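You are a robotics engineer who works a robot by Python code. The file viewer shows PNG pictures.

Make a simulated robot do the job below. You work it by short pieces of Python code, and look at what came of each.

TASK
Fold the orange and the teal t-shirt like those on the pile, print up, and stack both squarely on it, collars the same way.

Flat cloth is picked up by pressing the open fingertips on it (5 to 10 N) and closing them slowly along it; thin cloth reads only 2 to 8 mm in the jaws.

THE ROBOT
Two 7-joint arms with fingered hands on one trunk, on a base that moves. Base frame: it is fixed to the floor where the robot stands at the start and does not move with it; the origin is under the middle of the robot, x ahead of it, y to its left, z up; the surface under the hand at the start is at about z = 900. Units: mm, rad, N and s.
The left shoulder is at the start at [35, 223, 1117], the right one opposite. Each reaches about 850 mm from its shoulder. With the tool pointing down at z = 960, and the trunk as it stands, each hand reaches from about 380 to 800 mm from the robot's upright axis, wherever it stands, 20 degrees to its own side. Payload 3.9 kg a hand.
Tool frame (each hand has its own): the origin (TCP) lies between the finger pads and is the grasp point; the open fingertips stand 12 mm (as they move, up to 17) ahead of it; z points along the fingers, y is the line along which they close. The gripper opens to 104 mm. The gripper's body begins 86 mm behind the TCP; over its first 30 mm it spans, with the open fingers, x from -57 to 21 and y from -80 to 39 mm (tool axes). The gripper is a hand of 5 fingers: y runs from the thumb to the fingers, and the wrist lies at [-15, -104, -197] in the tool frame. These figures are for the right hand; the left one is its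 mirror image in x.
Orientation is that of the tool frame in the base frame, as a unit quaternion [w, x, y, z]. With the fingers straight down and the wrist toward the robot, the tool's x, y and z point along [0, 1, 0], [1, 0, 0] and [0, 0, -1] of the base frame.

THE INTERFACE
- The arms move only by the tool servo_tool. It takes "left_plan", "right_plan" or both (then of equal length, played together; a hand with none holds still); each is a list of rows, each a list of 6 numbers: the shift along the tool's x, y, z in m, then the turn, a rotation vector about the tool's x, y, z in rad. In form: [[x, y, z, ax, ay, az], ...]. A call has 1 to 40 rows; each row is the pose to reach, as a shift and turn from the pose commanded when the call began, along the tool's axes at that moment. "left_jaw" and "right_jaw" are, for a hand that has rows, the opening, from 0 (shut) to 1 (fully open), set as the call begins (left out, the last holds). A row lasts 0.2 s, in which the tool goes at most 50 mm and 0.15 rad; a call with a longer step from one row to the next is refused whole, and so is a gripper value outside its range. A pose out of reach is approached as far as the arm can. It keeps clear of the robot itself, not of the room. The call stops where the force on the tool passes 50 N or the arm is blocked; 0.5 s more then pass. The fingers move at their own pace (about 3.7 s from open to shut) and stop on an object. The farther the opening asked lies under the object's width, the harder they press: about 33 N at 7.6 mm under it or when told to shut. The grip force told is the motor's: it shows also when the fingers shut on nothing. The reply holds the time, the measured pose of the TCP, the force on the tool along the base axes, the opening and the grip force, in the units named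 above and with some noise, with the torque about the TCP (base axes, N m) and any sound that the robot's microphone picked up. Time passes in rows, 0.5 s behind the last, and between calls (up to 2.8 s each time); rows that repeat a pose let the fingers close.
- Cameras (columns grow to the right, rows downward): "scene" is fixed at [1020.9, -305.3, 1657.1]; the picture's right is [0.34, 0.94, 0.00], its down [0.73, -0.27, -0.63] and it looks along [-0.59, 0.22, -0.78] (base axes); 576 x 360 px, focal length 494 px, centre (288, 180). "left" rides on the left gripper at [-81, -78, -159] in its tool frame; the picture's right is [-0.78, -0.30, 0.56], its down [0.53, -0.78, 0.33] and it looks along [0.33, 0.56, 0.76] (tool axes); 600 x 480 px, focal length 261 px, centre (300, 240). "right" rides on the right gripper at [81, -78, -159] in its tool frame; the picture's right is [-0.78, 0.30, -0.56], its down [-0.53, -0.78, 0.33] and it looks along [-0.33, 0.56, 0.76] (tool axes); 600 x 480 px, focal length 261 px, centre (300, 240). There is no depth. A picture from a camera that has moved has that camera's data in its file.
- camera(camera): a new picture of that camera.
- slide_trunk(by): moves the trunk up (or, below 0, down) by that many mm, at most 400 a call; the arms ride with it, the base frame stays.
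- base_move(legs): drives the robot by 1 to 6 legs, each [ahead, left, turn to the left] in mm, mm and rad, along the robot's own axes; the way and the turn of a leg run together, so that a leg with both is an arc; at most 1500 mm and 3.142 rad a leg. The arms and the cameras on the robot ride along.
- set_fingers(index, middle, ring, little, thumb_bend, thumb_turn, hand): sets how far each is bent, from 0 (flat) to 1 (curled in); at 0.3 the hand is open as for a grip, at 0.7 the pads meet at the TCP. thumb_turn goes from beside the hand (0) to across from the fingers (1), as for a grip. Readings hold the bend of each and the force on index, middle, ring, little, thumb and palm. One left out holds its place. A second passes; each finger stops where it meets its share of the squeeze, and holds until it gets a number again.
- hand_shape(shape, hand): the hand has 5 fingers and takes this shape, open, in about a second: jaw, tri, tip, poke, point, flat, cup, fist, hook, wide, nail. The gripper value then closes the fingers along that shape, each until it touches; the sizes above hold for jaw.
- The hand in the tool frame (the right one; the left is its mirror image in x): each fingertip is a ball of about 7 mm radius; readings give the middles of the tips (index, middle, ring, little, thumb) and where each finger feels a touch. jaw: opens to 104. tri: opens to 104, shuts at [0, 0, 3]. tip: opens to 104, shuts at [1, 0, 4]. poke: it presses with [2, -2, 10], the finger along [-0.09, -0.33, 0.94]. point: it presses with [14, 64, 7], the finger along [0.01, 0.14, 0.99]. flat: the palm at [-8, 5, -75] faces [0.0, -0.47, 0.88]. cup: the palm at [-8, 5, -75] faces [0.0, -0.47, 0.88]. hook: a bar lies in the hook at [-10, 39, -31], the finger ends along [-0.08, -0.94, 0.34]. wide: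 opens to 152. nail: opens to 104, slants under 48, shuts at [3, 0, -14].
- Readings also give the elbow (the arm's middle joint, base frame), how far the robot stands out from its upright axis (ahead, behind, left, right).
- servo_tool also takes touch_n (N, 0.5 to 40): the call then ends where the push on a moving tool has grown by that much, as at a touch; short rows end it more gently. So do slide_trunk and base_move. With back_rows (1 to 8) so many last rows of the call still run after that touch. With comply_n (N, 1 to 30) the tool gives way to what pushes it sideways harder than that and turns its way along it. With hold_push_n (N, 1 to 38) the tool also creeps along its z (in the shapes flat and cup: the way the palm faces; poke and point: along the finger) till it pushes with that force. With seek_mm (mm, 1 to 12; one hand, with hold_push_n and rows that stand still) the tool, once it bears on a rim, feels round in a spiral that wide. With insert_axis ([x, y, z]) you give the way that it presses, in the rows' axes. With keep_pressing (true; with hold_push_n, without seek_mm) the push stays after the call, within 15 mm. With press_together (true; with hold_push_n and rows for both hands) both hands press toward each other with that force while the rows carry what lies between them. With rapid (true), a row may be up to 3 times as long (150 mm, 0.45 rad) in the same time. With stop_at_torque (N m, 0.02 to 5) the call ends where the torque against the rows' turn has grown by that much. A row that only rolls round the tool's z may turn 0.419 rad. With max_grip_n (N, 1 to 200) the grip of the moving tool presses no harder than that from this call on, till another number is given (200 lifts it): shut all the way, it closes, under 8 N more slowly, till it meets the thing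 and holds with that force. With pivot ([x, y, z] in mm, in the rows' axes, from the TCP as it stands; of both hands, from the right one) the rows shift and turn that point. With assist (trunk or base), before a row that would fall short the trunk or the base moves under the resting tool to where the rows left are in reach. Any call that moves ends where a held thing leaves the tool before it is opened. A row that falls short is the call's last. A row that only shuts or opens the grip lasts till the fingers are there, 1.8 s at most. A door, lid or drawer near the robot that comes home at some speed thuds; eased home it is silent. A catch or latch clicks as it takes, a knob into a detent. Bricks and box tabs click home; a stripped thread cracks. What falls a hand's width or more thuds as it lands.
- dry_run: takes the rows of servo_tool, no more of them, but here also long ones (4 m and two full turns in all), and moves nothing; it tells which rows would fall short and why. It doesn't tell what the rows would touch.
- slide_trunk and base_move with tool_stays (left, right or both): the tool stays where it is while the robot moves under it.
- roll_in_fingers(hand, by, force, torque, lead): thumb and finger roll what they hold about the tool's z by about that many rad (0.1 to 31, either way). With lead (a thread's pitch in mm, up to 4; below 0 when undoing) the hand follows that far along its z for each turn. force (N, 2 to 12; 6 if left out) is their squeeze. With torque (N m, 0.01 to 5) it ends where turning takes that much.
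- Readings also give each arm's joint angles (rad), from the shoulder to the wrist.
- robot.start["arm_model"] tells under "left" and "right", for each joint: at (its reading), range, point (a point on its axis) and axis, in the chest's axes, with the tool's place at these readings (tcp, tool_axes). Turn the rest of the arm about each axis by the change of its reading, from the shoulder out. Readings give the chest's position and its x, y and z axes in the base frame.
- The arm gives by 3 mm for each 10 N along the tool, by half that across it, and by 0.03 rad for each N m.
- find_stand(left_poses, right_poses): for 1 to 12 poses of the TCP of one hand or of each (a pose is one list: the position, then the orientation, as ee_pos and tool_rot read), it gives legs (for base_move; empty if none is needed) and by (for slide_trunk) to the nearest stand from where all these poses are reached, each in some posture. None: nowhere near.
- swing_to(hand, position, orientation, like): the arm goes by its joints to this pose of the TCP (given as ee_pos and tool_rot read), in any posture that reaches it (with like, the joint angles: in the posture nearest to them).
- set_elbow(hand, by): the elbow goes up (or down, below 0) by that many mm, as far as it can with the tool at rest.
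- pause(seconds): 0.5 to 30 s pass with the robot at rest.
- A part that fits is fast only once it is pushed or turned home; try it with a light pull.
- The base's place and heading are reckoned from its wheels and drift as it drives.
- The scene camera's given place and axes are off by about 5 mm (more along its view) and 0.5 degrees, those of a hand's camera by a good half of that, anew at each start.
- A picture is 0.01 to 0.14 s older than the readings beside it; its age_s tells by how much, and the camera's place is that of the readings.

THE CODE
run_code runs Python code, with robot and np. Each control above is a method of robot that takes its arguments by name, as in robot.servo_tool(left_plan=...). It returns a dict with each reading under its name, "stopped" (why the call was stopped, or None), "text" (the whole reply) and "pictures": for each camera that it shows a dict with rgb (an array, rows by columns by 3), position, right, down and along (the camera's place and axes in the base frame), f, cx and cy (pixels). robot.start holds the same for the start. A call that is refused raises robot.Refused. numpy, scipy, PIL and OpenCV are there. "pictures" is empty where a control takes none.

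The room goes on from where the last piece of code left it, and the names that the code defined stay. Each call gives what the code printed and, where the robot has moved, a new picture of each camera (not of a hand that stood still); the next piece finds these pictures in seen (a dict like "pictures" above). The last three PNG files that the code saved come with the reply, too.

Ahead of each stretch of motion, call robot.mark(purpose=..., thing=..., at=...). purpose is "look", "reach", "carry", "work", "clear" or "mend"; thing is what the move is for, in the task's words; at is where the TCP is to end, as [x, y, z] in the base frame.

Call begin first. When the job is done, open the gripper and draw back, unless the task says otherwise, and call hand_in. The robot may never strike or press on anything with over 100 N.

Request:
begin()

```text
The code runs in /workdir/runs/start0.
time_s: 0.0
left_ee_pos: [493.3, -25.0, 1193.1]
left_tool_rot: [-0.002, 0.706, 0.708, 0.001]
left_wrist_force: [0.0, 0.0, 0.0]
left_moment: [0.0, 0.0, 0.0]
left_width: 103.7
left_gripper_force: 0.0
left_shape: jaw
left_bend: [0.3, 0.3, 0.3, 0.3, 0.3, 0.97]
left_finger forces: [0.0, 0.1, 0.1, 0.1, 0.0, 0.1]
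left_fingertips: [[-5.5, 57.7, 2.6], [11.7, 58.2, 3.9], [28.0, 59.4, -0.4], [43.3, 57.6, -18.2], [0.2, -59.2, 1.6]]
left_joint angles: [2.199, 0.192, -1.398, 1.426, 1.443, -1.709, 1.218]
left_elbow: [313.0, 266.0, 1287.0]
right_ee_pos: [407.2, -344.5, 1158.4]
right_tool_rot: [-0.001, 0.707, 0.707, -0.001]
right_wrist_force: [0.0, 0.0, 0.0]
right_moment: [0.0, 0.0, 0.0]
right_width: 103.7
right_gripper_force: 0.1
right_shape: jaw
right_bend: [0.3, 0.3, 0.3, 0.3, 0.3, 0.97]
right_finger forces: [0.0, 0.0, 0.0, 0.1, 0.0, 0.0]
right_fingertips: [[5.6, 58.4, 3.2], [-10.6, 59.4, 4.0], [-27.3, 58.8, 0.0], [-42.5, 57.3, -19.0], [0.0, -59.3, 2.1]]
right_joint angles: [2.176, 1.278, -1.318, 1.967, -1.555, 1.709, -2.457]
right_elbow: [131.0, -531.0, 1177.0]
trunk travel left (down, up): [-236.0, 156.0]
robot x, y, heading: [0.9, -3.0, 0.001]
stands out: [570.0, 400.0, 330.0, 600.0]
chest position: [-3.2, -2.0, 1120.0]
chest axes: [[0.996, 0.0001, -0.0892], [0.0, 1.0, 0.0018], [0.0892, -0.0018, 0.996]]
at 0 s; pictures: scene, right, left
```

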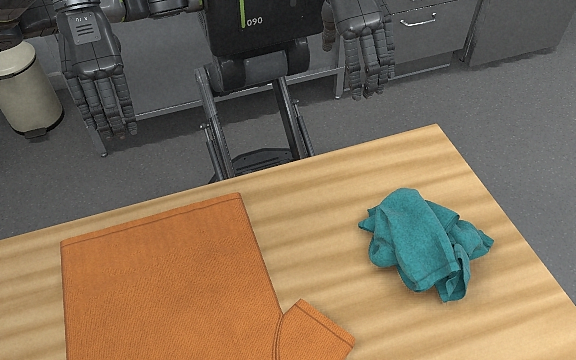

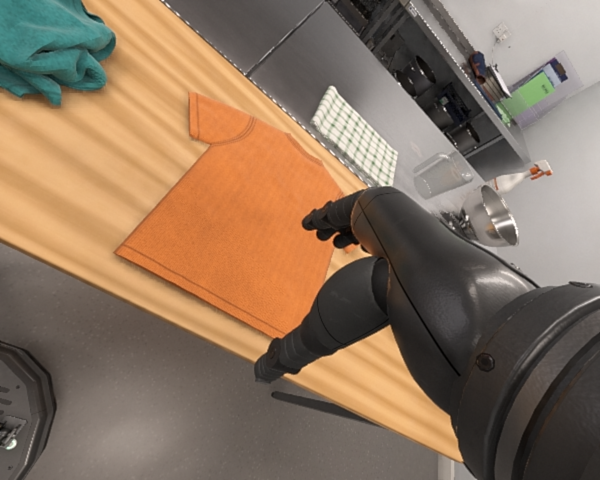

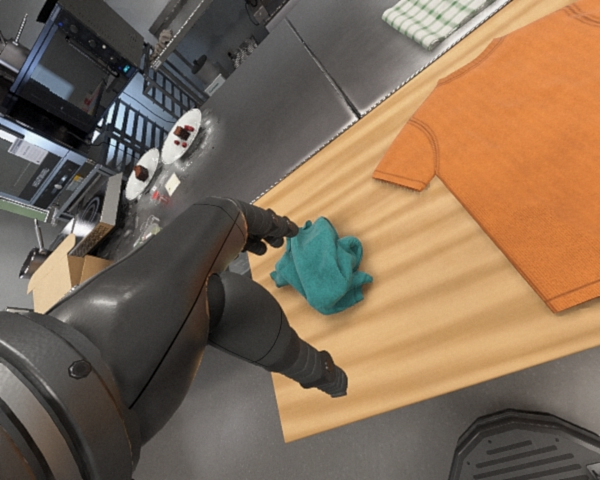

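```python
import numpy as np, cv2, json
from PIL import Image
S=robot.start
print(S.keys())
for k,p in S['pictures'].items():
    print(k,{a:(np.round(b,3).tolist() if a!='rgb' else b.shape) for a,b in p.items()})
print(S['arm_model'])
print(S['text'])
for k,p in S['pictures'].items():
    Image.fromarray(p['rgb']).resize((p['rgb'].shape[1]*2,p['rgb'].shape[0]*2),Image.LANCZOS).save(f'{k}0.png')
```

```text
dict_keys(['stopped', 'text', 'time_s', 'left_ee_pos', 'left_tool_rot', 'left_wrist_force', 'left_moment', 'left_width', 'left_gripper_force', 'left_shape', 'left_bend', 'left_finger forces', 'left_fingertips', 'left_joint angles', 'left_elbow', 'right_ee_pos', 'right_tool_rot', 'right_wrist_force', 'right_moment', 'right_width', 'right_gripper_force', 'right_shape', 'right_bend', 'right_finger forces', 'right_fingertips', 'right_joint angles', 'right_elbow', 'trunk travel left (down, up)', 'robot x, y, heading', 'stands out', 'chest position', 'chest axes', 'pictures', 'arm_model'])
scene {'position': [1020.9, -305.3, 1657.1], 'right': [0.344, 0.939, 0.0], 'down': [0.729, -0.267, -0.631], 'along': [-0.592, 0.217, -0.776], 'f': 494.5, 'cx': 288.0, 'cy': 180.0, 'age_s': 0.097, 'rgb': (360, 576, 3)}
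right {'position': [329.4, -263.7, 1318.0], 'right': [0.296, -0.776, 0.556], 'down': [-0.778, -0.534, -0.331], 'along': [0.554, -0.335, -0.762], 'f': 261.0, 'cx': 300.0, 'cy': 240.0, 'age_s': 0.049, 'rgb': (480, 600, 3)}
left {'position': [416.4, -107.1, 1352.3], 'right': [-0.295, -0.775, -0.559], 'down': [-0.778, 0.534, -0.33], 'along': [0.554, 0.338, -0.761], 'f': 261.0, 'cx': 300.0, 'cy': 240.0, 'age_s': 0.033, 'rgb': (480, 600, 3)}
{'left': {'at': [2.19877, 0.19164, -1.39766, 1.42593, 1.44391, -1.7092, 1.21841], 'range': [[-1.15192, 2.96706], [-0.40143, 2.56563], [-2.56563, 2.56563], [0.03491, 2.51327], [-2.86234, 2.86234], [-2.00713, 2.00713], [-3.00197, 3.00197]], 'point': [[38.8, 155.6, 0.3], [38.8, 225.1, 0.1], [116.8, 243.9, 56.9], [299.9, 268.4, 194.3], [331.3, 185.1, 237.1], [365.1, -5.9, 305.4], [402.0, -5.8, 264.6]], 'axis': [[-0.0002, -1.0, 0.0018], [-0.5884, 0.0016, 0.8086], [-0.7938, -0.1914, -0.5772], [0.6061, -0.1707, -0.7769], [-0.1642, 0.9288, -0.3322], [-0.6953, -0.3478, -0.6289], [-0.6704, -0.0016, 0.742]], 'slides': [False, False, False, False, False, False, False], 'tcp': [486.7, -20.6, 118.2], 'tool_axes': [[-0.0032, 1.0, -0.0007], [0.996, 0.0032, 0.0888], [0.0888, -0.0004, -0.996]]}, 'right': {'at': [2.1773, 1.2781, -1.31737, 1.96681, -1.55439, 1.70798, -2.4569], 'range': [[-1.15192, 2.96706], [-0.40143, 2.56563], [-2.56563, 2.56563], [0.03491, 2.51327], [-2.86234, 2.86234], [-2.00713, 2.00713], [-3.00197, 3.00197]], 'point': [[38.7, -151.5, 0.8], [38.7, -221.0, 0.9], [62.0, -315.1, 17.3], [128.7, -529.0, 70.2], [184.1, -483.7, 138.3], [282.6, -354.5, 264.4], [319.4, -354.7, 223.5]], 'axis': [[-0.0002, -1.0, 0.0018], [0.5708, -0.0016, -0.8211], [0.2368, -0.9572, 0.1665], [-0.7497, -0.071, 0.658], [0.4788, 0.6281, 0.6134], [-0.4691, 0.7736, -0.426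], [0.6697, -0.003, -0.7427]], 'slides': [False, False, False, False, False, False, False], 'tcp': [404.0, -340.3, 77.0], 'tool_axes': [[0.0008, 1.0, -0.0033], [0.9961, -0.0005, 0.0879], [0.0879, -0.0033, -0.9961]]}}
time_s: 0.0
left_ee_pos: [493.3, -25.0, 1193.1]
left_tool_rot: [-0.002, 0.706, 0.708, 0.001]
left_wrist_force: [0.0, 0.0, 0.0]
left_moment: [0.0, 0.0, 0.0]
left_width: 103.7
left_gripper_force: 0.0
left_shape: jaw
left_bend: [0.3, 0.3, 0.3, 0.3, 0.3, 0.97]
left_finger forces: [0.0, 0.1, 0.1, 0.1, 0.0, 0.1]
left_fingertips: [[-5.5, 57.7, 2.6], [11.7, 58.2, 3.9], [28.0, 59.4, -0.4], [43.3, 57.6, -18.2], [0.2, -59.2, 1.6]]
left_joint angles: [2.199, 0.192, -1.398, 1.426, 1.443, -1.709, 1.218]
left_elbow: [313.0, 266.0, 1287.0]
right_ee_pos: [407.2, -344.5, 1158.4]
right_tool_rot: [-0.001, 0.707, 0.707, -0.001]
right_wrist_force: [0.0, 0.0, 0.0]
right_moment: [0.0, 0.0, 0.0]
right_width: 103.7
right_gripper_force: 0.1
right_shape: jaw
right_bend: [0.3, 0.3, 0.3, 0.3, 0.3, 0.97]
right_finger forces: [0.0, 0.0, 0.0, 0.1, 0.0, 0.0]
right_fingertips: [[5.6, 58.4, 3.2], [-10.6, 59.4, 4.0], [-27.3, 58.8, 0.0], [-42.5, 57.3, -19.0], [0.0, -59.3, 2.1]]
right_joint angles: [2.176, 1.278, -1.318, 1.967, -1.555, 1.709, -2.457]
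right_elbow: [131.0, -531.0, 1177.0]
trunk travel left (down, up): [-236.0, 156.0]
robot x, y, heading: [0.9, -3.0, 0.001]
stands out: [570.0, 400.0, 330.0, 600.0]
chest position: [-3.2, -2.0, 1120.0]
chest axes: [[0.996, 0.0001, -0.0892], [0.0, 1.0, 0.0018], [0.0892, -0.0018, 0.996]]
at 0 s; pictures: scene0.png, right0.png, left0.png
```

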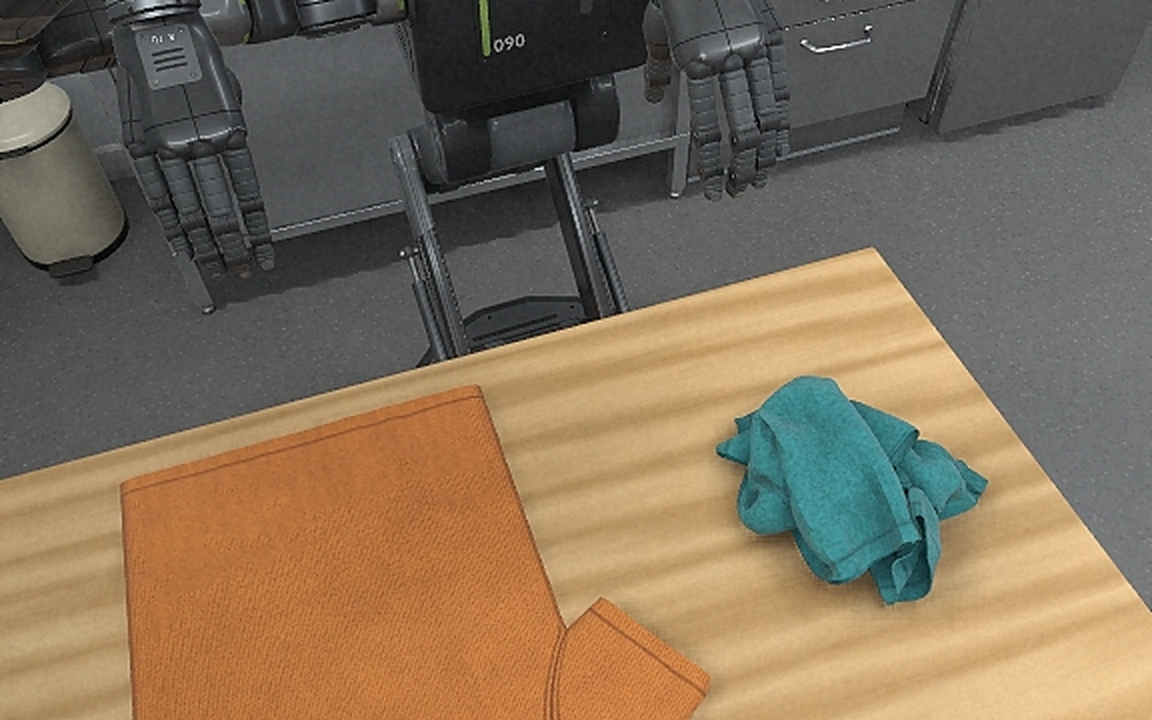

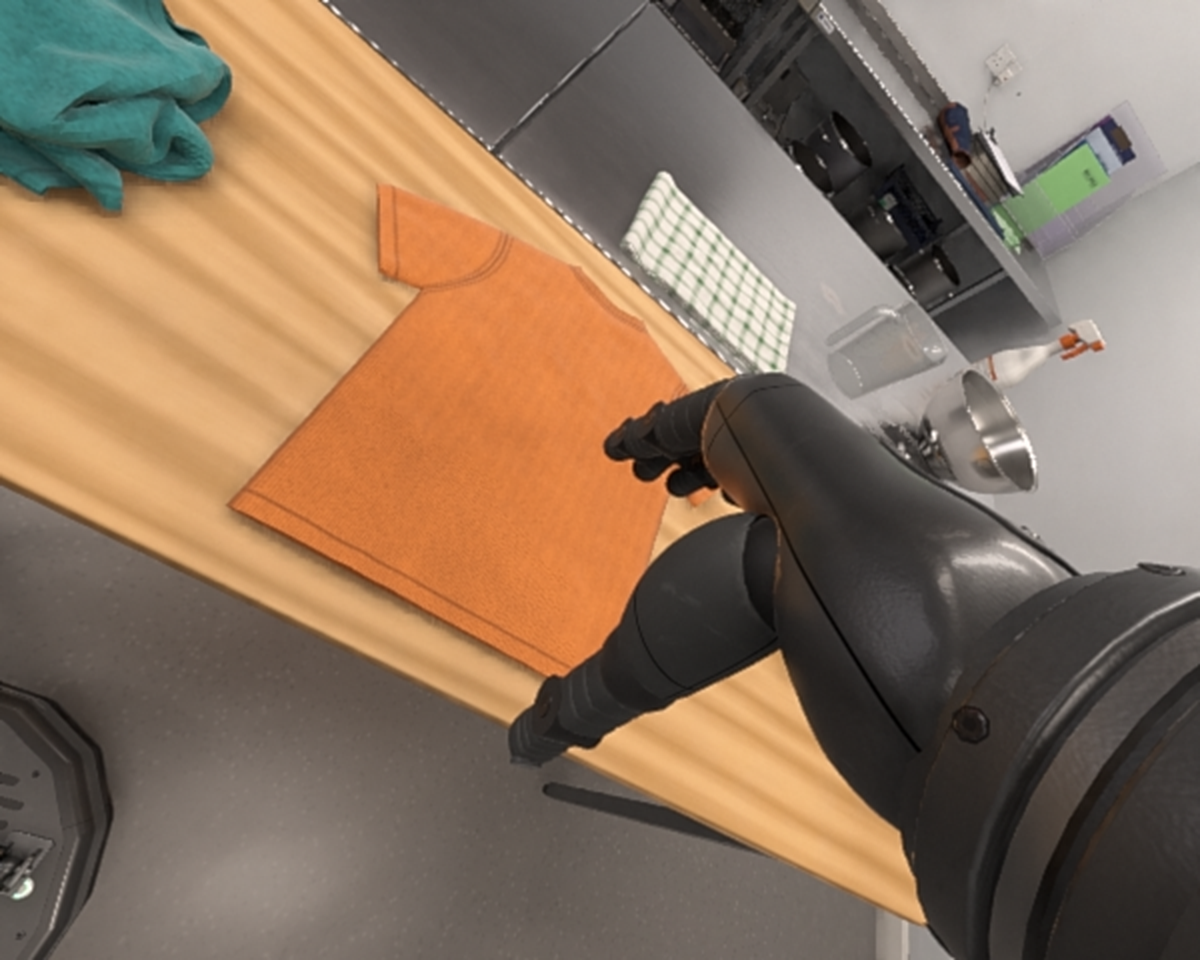

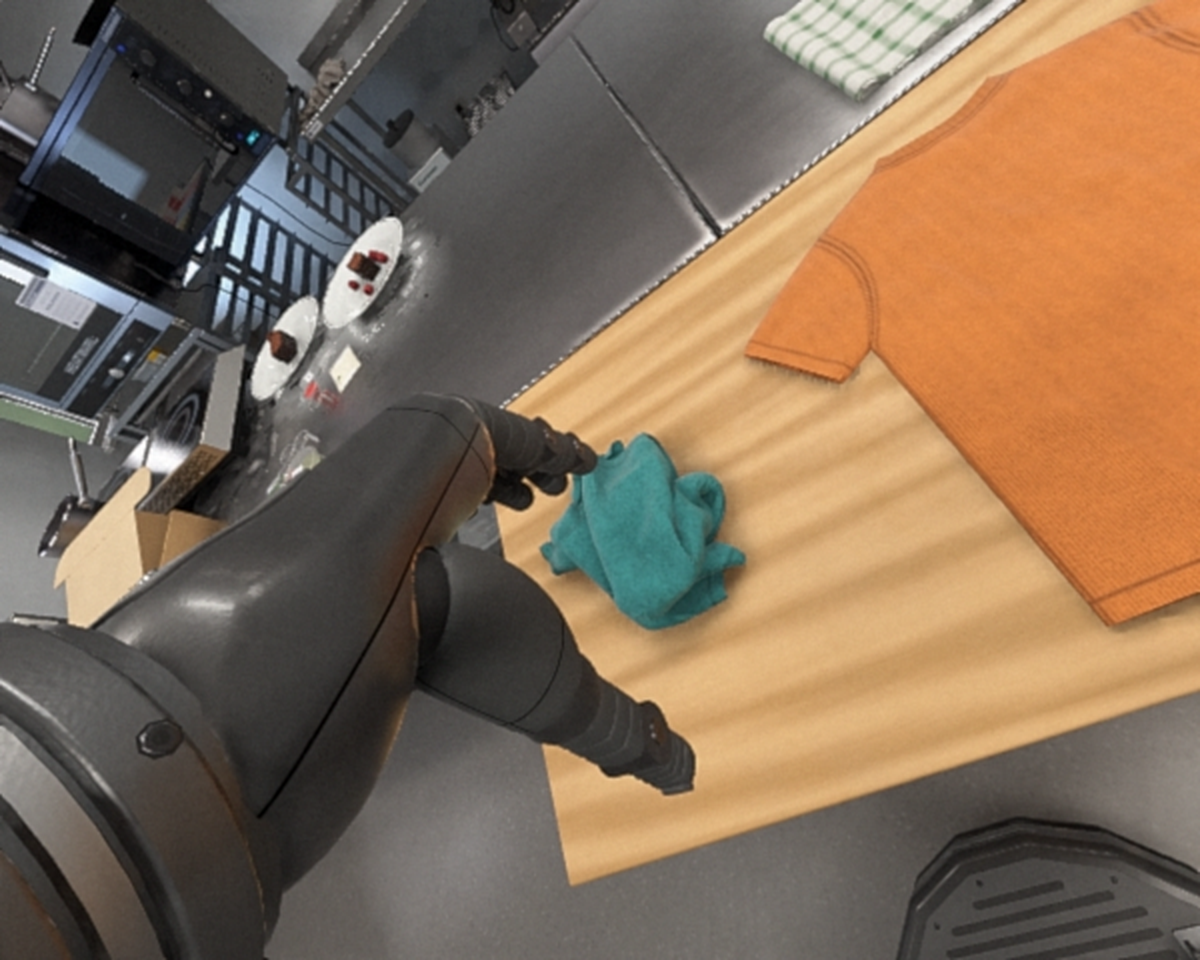

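```python
def P(p): return {k:(np.array(v,float) if k in('position','right','down','along') else v) for k,v in p.items()}
def proj(p,X):
    p=P(p); d=np.asarray(X,float)-p['position']
    z=d@p['along']
    return np.stack([p['cx']+p['f']*(d@p['right'])/z, p['cy']+p['f']*(d@p['down'])/z],-1), z
def ray(p,u,v):
    p=P(p); d=p['along']+p['right']*(u-p['cx'])/p['f']+p['down']*(v-p['cy'])/p['f']
    return p['position'],d/np.linalg.norm(d)
def onz(p,u,v,z=900):
    o,d=ray(p,u,v); return o+d*(z-o[2])/d[2]
def tri(obs):
    A=np.zeros((3,3));b=np.zeros(3)
    for p,u,v in obs:
        o,d=ray(p,u,v);M=np.eye(3)-np.outer(d,d);A+=M;b+=M@o
    X=np.linalg.solve(A,b)
    return X,[np.round(proj(p,X)[0]-[u,v],1).tolist() for p,u,v in obs]
def top(p,xr=(250,1000),yr=(-1000,500),z=900,s=1.0,grid=100):
    # picture up = +x, left = +y
    xs=np.arange(xr[1],xr[0],-1/s); ys=np.arange(yr[1],yr[0],-1/s)
    Y,X=np.meshgrid(ys,xs)
    uv,zz=proj(p,np.stack([X,Y,np.full_like(X,z)],-1))
    uv[zz<=1]=-10
    im=cv2.remap(p['rgb'],uv[...,0].astype('f4')-0.5,uv[...,1].astype('f4')-0.5,cv2.INTER_CUBIC)
    im=np.ascontiguousarray(im)
    if grid:
        ov=im.copy()
        for x in range(int(np.ceil(xr[0]/grid))*grid,int(xr[1])+1,grid):
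            r=int(round((xr[1]-x)*s)); cv2.line(ov,(0,r),(im.shape[1],r),(255,255,255),1)
        for y in range(int(np.ceil(yr[0]/grid))*grid,int(yr[1])+1,grid):
            c=int(round((yr[1]-y)*s)); cv2.line(ov,(c,0),(c,im.shape[0]),(255,255,255),1)
        im=cv2.addWeighted(ov,0.35,im,0.65,0)
        for x in range(int(np.ceil(xr[0]/grid))*grid,int(xr[1])+1,grid):
            r=int(round((xr[1]-x)*s)); cv2.putText(im,str(x),(2,r-2),0,0.4,(0,0,255),1)
        for y in range(int(np.ceil(yr[0]/grid))*grid,int(yr[1])+1,grid):
            c=int(round((yr[1]-y)*s)); cv2.putText(im,str(y),(c+2,12),0,0.4,(0,0,255),1)
    return im
def save(im,n): Image.fromarray(im).save(n)
pp=S['pictures']
for k in pp: save(top(pp[k],xr=(250,1100),s=0.9),f'top_{k}.png')
print(tri([(pp['scene'],240,192.5),(pp['right'],115,252.5),(pp['left'],556,312)]))
print(tri([(pp['scene'],437,124),(pp['left'],286,442.5)]))
print(tri([(pp['scene'],301,299),(pp['right'],190,138),(pp['left'],420,190)]))
```

```text
(array([ 436.76901565, -194.33646045,  897.79630793]), [[-2.0, -0.4], [-2.2, 1.0], [-4.6, -2.2]])
(array([400.31180749, 269.12929688, 888.97641136]), [[-1.1, 0.9], [-1.6, 0.7]])
(array([ 686.86218847, -163.55180273,  896.69119543]), [[-2.1, 0.7], [-0.8, -1.3], [-0.5, 0.7]])
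at 0 s; pictures: top_scene.png, top_right.png, top_left.png
```

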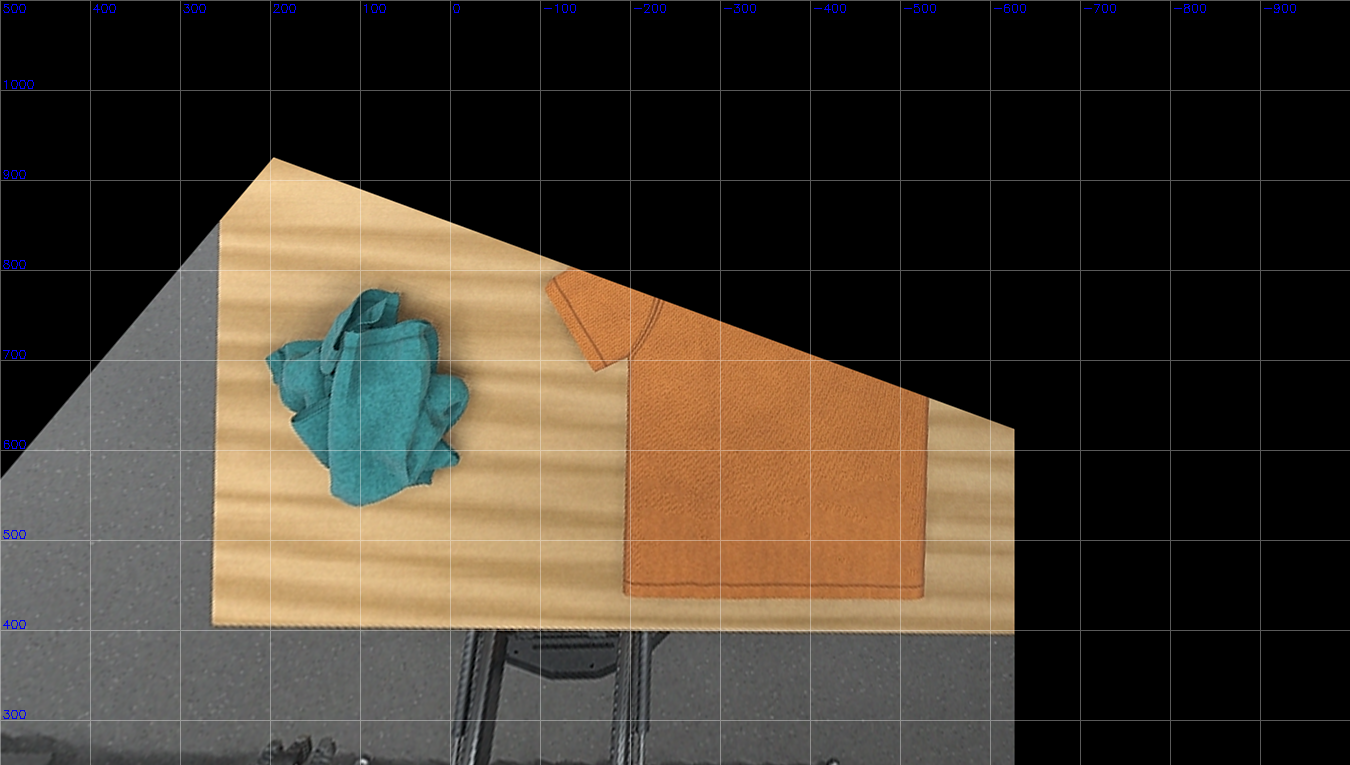

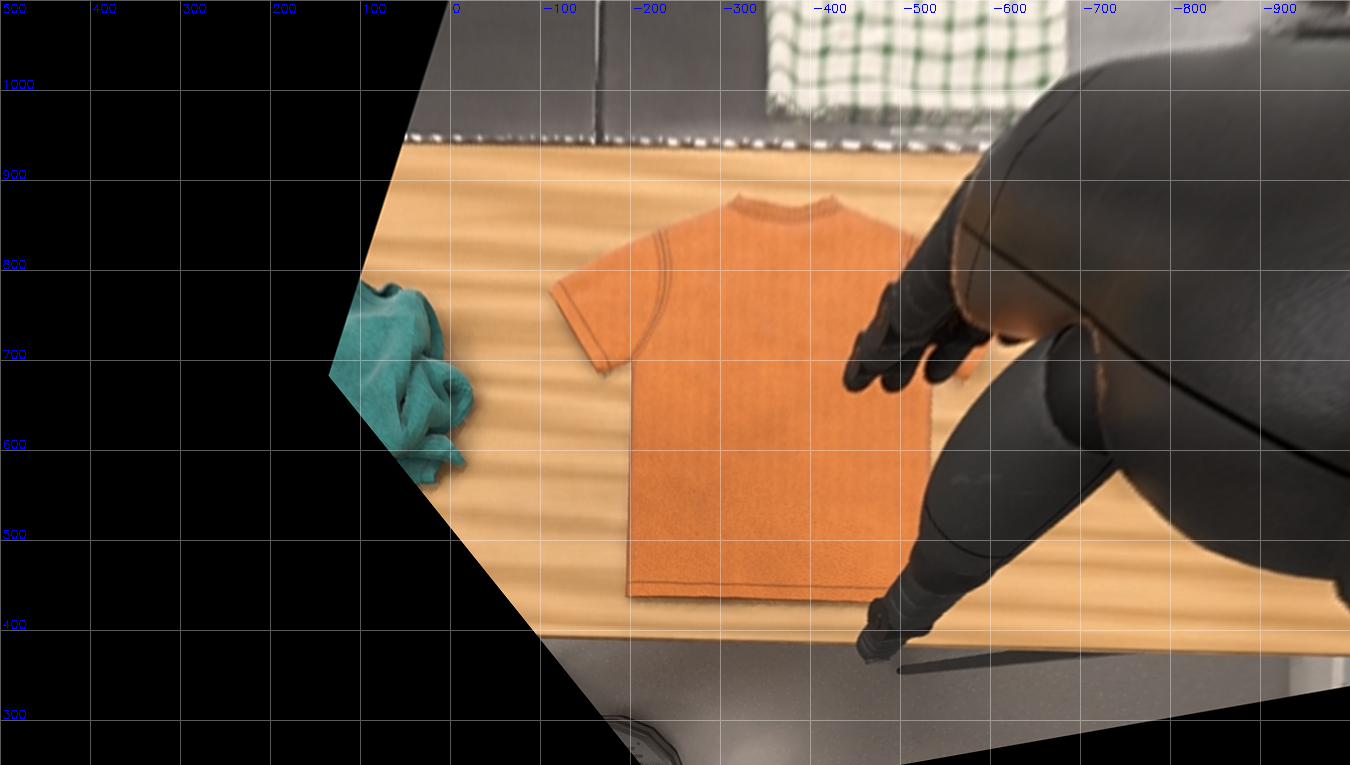

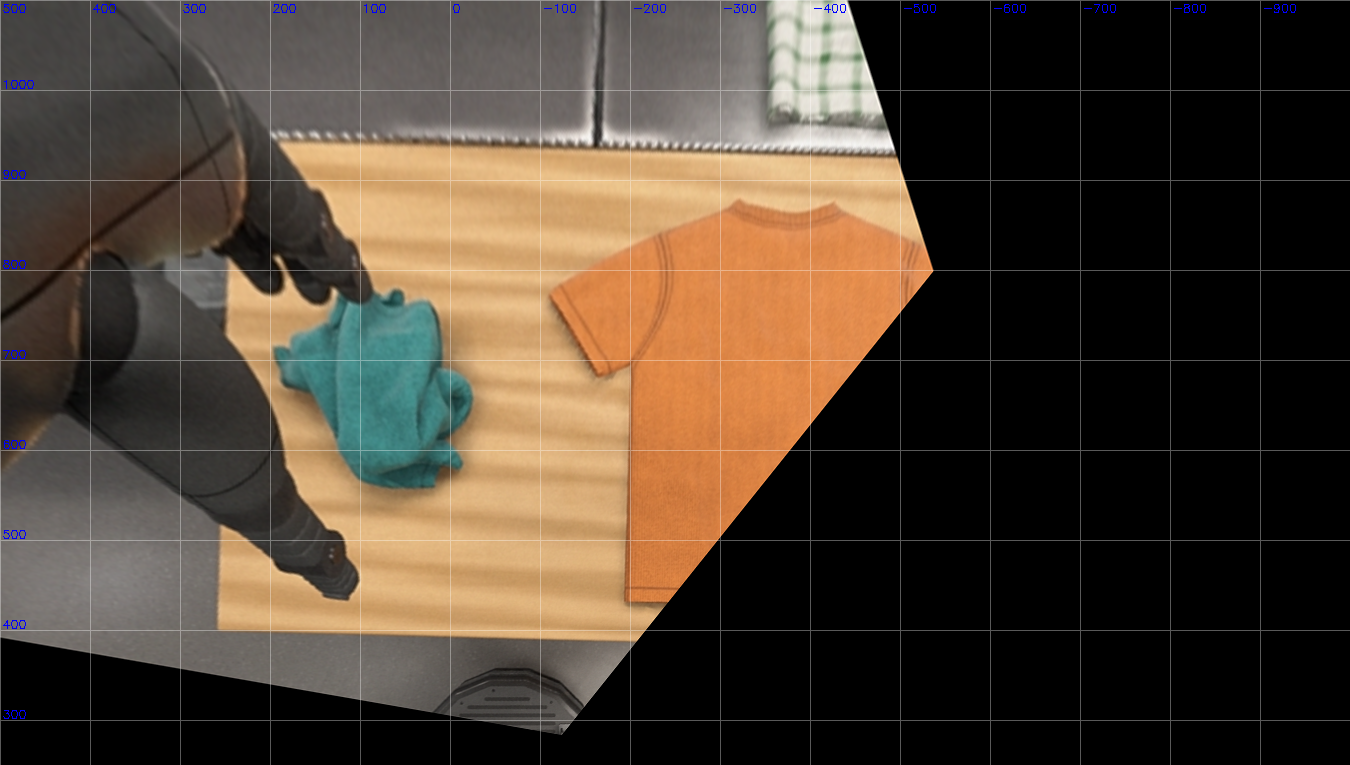

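```python
from scipy.spatial.transform import Rotation as Rot, Slerp
from scipy.optimize import least_squares
def q2R(q): return Rot.from_quat([q[1],q[2],q[3],q[0]]).as_matrix()
def R2q(R):
    q=Rot.from_matrix(R).as_quat(); return [q[3],q[0],q[1],q[2]]
AM=S['arm_model']
def fk_chest(h,q):
    m=AM[h]; R=np.eye(3); t=np.zeros(3); pts=[]
    for i in range(7):
        a=np.array(m['axis'][i]); a=a/np.linalg.norm(a); p=np.array(m['point'][i])
        pts.append(R@p+t)
        Ri=Rot.from_rotvec(a*(q[i]-m['at'][i])).as_matrix()
        t=t+R@(p-Ri@p); R=R@Ri
    return R@np.array(m['tcp'])+t, R@np.array(m['tool_axes']).T, np.array(pts)
def chest(r): return np.array(r['chest position']),np.array(r['chest axes']).T
def fk(h,q,ch):
    p,R,pts=fk_chest(h,q); return ch[0]+ch[1]@p, ch[1]@R, ch[0]+pts@ch[1].T
for h in('left','right'):
    p,R,pts=fk(h,S[h+'_joint angles'],chest(S)); print(h,p.round(1),R.round(2).tolist());print(pts.round(0))
for z in (100,200,300):
    print(z,onz(pp['left'],510,408,z).round(),onz(pp['right'],55,400,z).round(),onz(pp['right'],0,342,z).round())
print(onz(pp['right'],273,395,0),onz(pp['right'],461,461,900))
print([m for m in dir(robot) if not m.startswith('_')])
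```

```text
left [ 492.4  -22.5 1194.4] [[-0.0, 1.0, 0.0], [1.0, 0.0, 0.0], [0.0, 0.0, -1.0]]
[[  35.  154. 1117.]
 [  35.  223. 1117.]
 [ 118.  242. 1167.]
 [ 313.  266. 1287.]
 [ 348.  183. 1327.]
 [ 388.   -8. 1392.]
 [ 421.   -8. 1348.]]
right [ 406.  -342.6 1159.3] [[0.0, 1.0, -0.0], [1.0, -0.0, -0.0], [-0.0, -0.0, -1.0]]
[[  35. -153. 1117.]
 [  35. -223. 1117.]
 [  60. -317. 1131.]
 [ 131. -531. 1177.]
 [ 193. -486. 1240.]
 [ 302. -357. 1357.]
 [ 335. -357. 1313.]]
100 [255. -56. 100.] [ 165. -209.  100.] [257.  14. 100.]
200 [267. -60. 200.] [ 178. -214.  200.] [263.  -9. 200.]
300 [280. -65. 300.] [ 192. -218.  300.] [269. -32. 300.]
[  408.52686173 -1004.90775202     0.        ] [  375.72748418 -1020.2173727    900.        ]
['Refused', 'start']
at 0 s; pictures: none, as the robot has not moved
```

```python
for n,(u,v) in dict(bin=(37,136),bin2=(62,115),leg1=(104,156),leg2=(338,97),baserear=(265,148)).items():
    print(n,onz(pp['scene'],u,v,0).round(), onz(pp['scene'],u,v,200).round())
```

```text
bin [-893. -847.    0.] [-662. -782.  200.]
bin2 [-1000.  -728.    -0.] [-756. -677.  200.]
leg1 [-659. -570.    0.] [-456. -538.  200.]
leg2 [-659.  577.    0.] [-456.  471.  200.]
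baserear [-456.  125.   -0.] [-278.   73.  200.]
at 0 s; pictures: none, as the robot has not moved
```

```python
def brief(r):
    print('t',r['time_s'],'stopped',r['stopped'],'base',r['robot x, y, heading'],'chest',r['chest position'],'trunk',r['trunk travel left (down, up)'])
    for h in('left','right'):
        print(' ',h,r[h+'_ee_pos'],r[h+'_tool_rot'],'F',r[h+'_wrist_force'],'w',r[h+'_width'],'g',r[h+'_gripper_force'],'ff',r[h+'_finger forces'],'q',r[h+'_joint angles'],'el',r[h+'_elbow'])
robot.mark(purpose='reach',thing='orange t-shirt',at=[477,-725,1158])
r=robot.base_move(legs=[[70,-380,0]])
brief(r); print(r['text'][-400:]); print(r['pictures'].keys())
```

```text
t 3.4 stopped None base [69.8, -377.1, 0.007] chest [67.7, -379.7, 1120.0] trunk [-236.0, 156.0]
  left [564.2, -399.8, 1193.2] [-0.002, 0.704, 0.71, 0.001] F [0.0, -0.3, 0.2] w 103.7 g 0.1 ff [0.1, 0.0, 0.0, 0.1, 0.1, 0.0] q [2.199, 0.192, -1.398, 1.426, 1.445, -1.71, 1.218] el [382.0, -110.0, 1287.0]
  right [479.9, -720.1, 1158.5] [-0.002, 0.706, 0.708, -0.001] F [0.0, -0.2, -0.2] w 103.7 g 0.0 ff [0.0, 0.0, 0.1, 0.0, 0.0, 0.1] q [2.176, 1.278, -1.318, 1.965, -1.553, 1.709, -2.457] el [205.0, -908.0, 1178.0]
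57.3, -19.0], [0.0, -59.3, 2.1]]
right_joint angles: [2.176, 1.278, -1.318, 1.965, -1.553, 1.709, -2.457]
right_elbow: [205.0, -908.0, 1178.0]
trunk travel left (down, up): [-236.0, 156.0]
robot x, y, heading: [69.8, -377.1, 0.007]
stands out: [570.0, 400.0, 330.0, 600.0]
chest position: [67.7, -379.7, 1120.0]
chest axes: [[0.996, 0.0049, -0.0892], [-0.0047, 1.0, 0.0016], [0.0892, -0.0012, 0.996]]
dict_keys([])
at 3 s; pictures: scene, right, left
```

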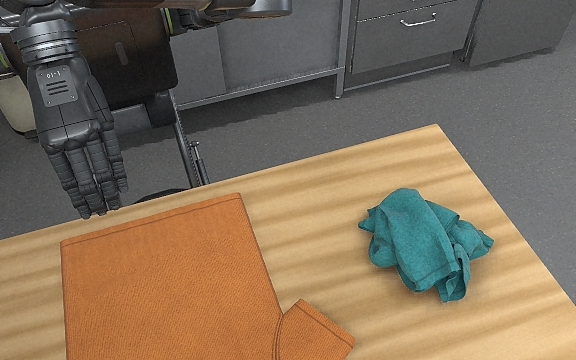

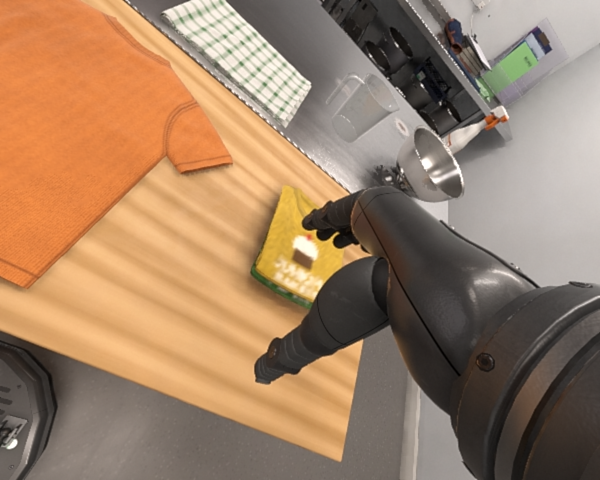

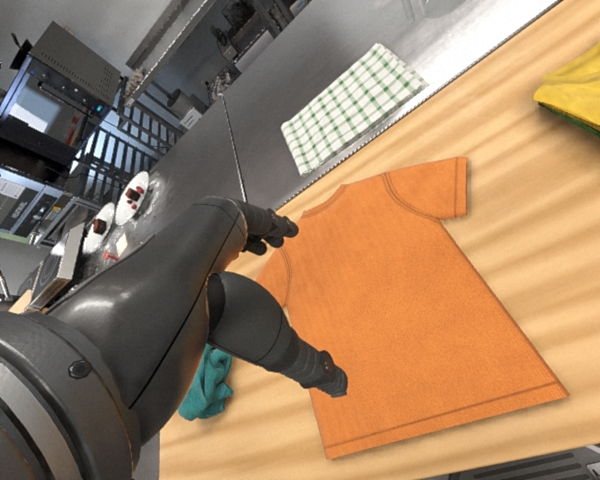

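```python
p1=dict(seen)
def crop(p,u0,v0,u1,v1,s=4):
    im=p['rgb'][v0:v1,u0:u1]; return cv2.resize(im,None,fx=s,fy=s,interpolation=cv2.INTER_CUBIC)
save(crop(p1['right'],220,160,400,340,5),'a.png')
save(crop(p1['left'],500,20,600,160,6),'b.png')
save(np.hstack([top(p1['right'],xr=(350,1000),yr=(-1100,-500),z=925,s=1.2),top(p1['left'],xr=(350,1000),yr=(-900,-100),z=900,s=1.2)]),'c.png')
print(tri([(p1['right'],251,268),(p1['left'],533,98)]))
```

```text
(array([ 577.01353701, -662.60903582, 1099.2330736 ]), [[-0.3, -77.4], [136.3, 23.2]])
at 3 s; pictures: a.png, b.png, c.png
```

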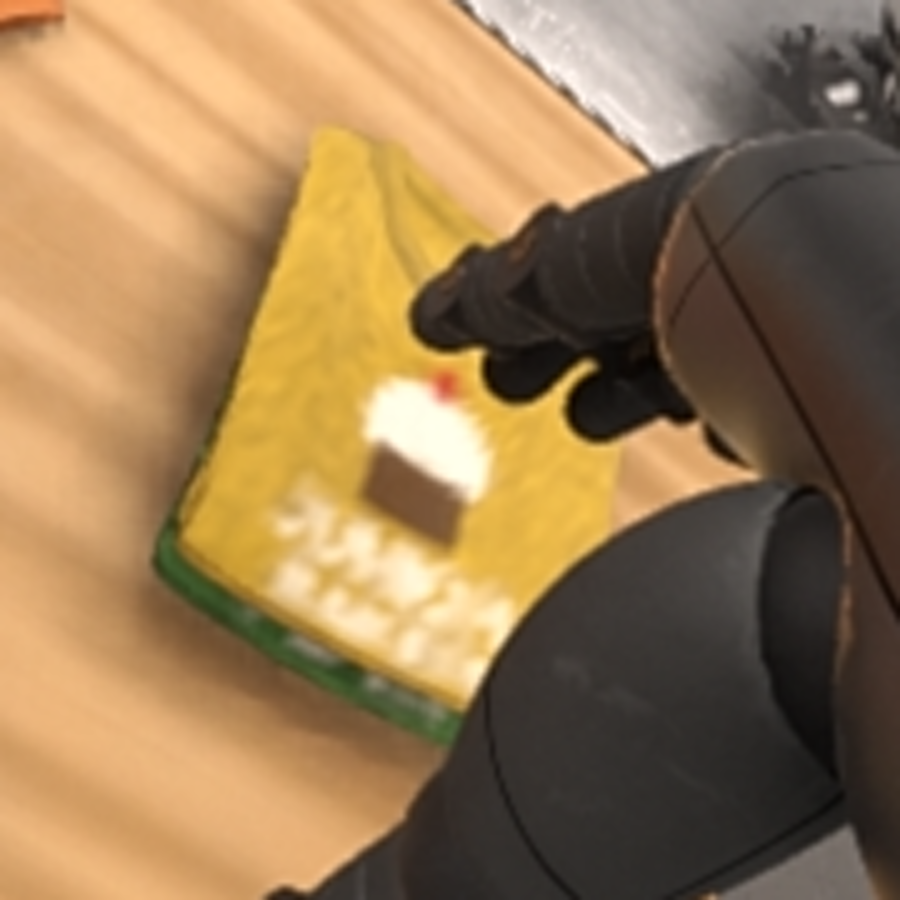

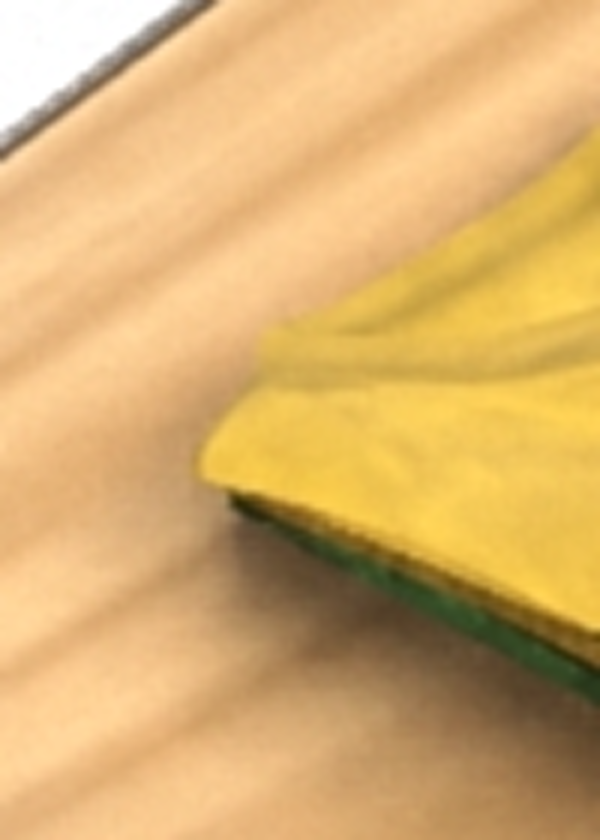

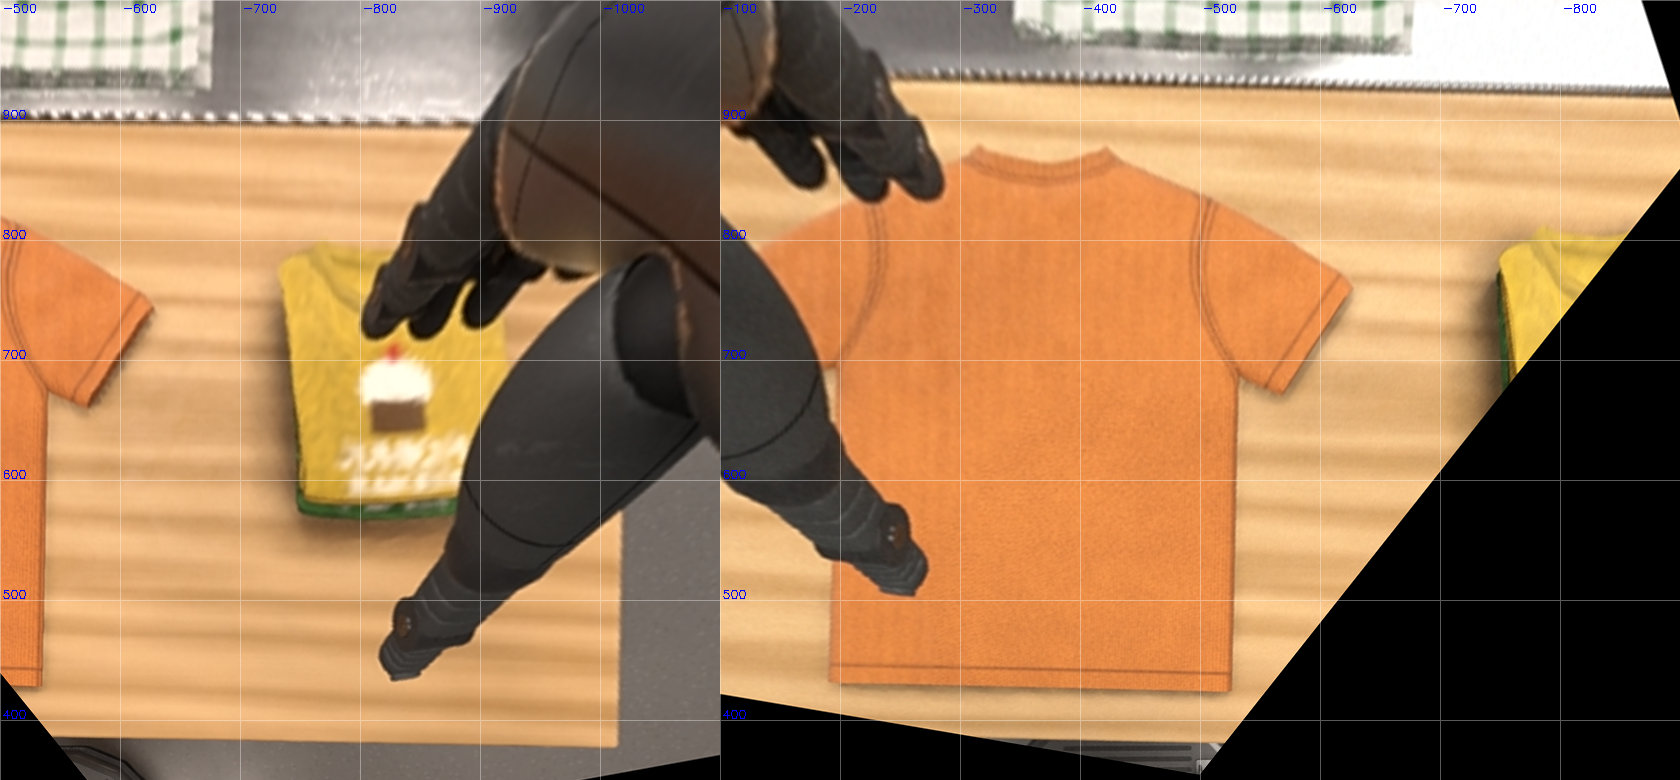

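```python
print('pile far-left corner',tri([(p1['right'],284.5,186.5),(p1['left'],533.5,98)]))
print('pile collar-left',tri([(p1['right'],297,188.5),(p1['left'],544,75.5)]))
print('hemR',tri([(p1['right'],25,288),(p1['left'],569.5,396.5)]))
print('sleeveR tip',tri([(p1['right'],232.5,163),(p1['left'],467,157)]))
print('sleeveR low',tri([(p1['right'],179,173),(p1['left'],466,215.5)]))
print('collarR',tri([(p1['right'],171,62),(p1['left'],343,184)]))
save(top(p1['left'],xr=(400,920),yr=(-680,-80),z=901,s=2,grid=50),'a.png')
save(top(p1['right'],xr=(400,920),yr=(-980,-280),z=901,s=2,grid=50),'b.png')
save(crop(pp['scene'],340,170,510,320,7),'c.png')
```

```text
pile far-left corner (array([ 764.93268866, -730.95846021,  935.88510343]), [[-0.8, 0.3], [0.2, -1.3]])
pile collar-left (array([ 782.85476305, -757.55686824,  938.68814302]), [[0.6, -0.3], [-0.1, 1.0]])
hemR (array([ 427.13679701, -525.31532714,  906.22347325]), [[-3.6, 1.3], [-0.6, -3.0]])
sleeveR tip (array([ 757.80807264, -625.42421482,  908.19712609]), [[-0.6, 0.2], [0.0, -0.8]])
sleeveR low (array([ 669.35964338, -566.4450132 ,  907.93480969]), [[-1.1, 0.4], [-0.0, -1.2]])
collarR (array([ 873.97443096, -426.92990567,  905.32003759]), [[-1.2, 0.4], [-0.1, -1.2]])
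at 3 s; pictures: a.png, b.png, c.png
```

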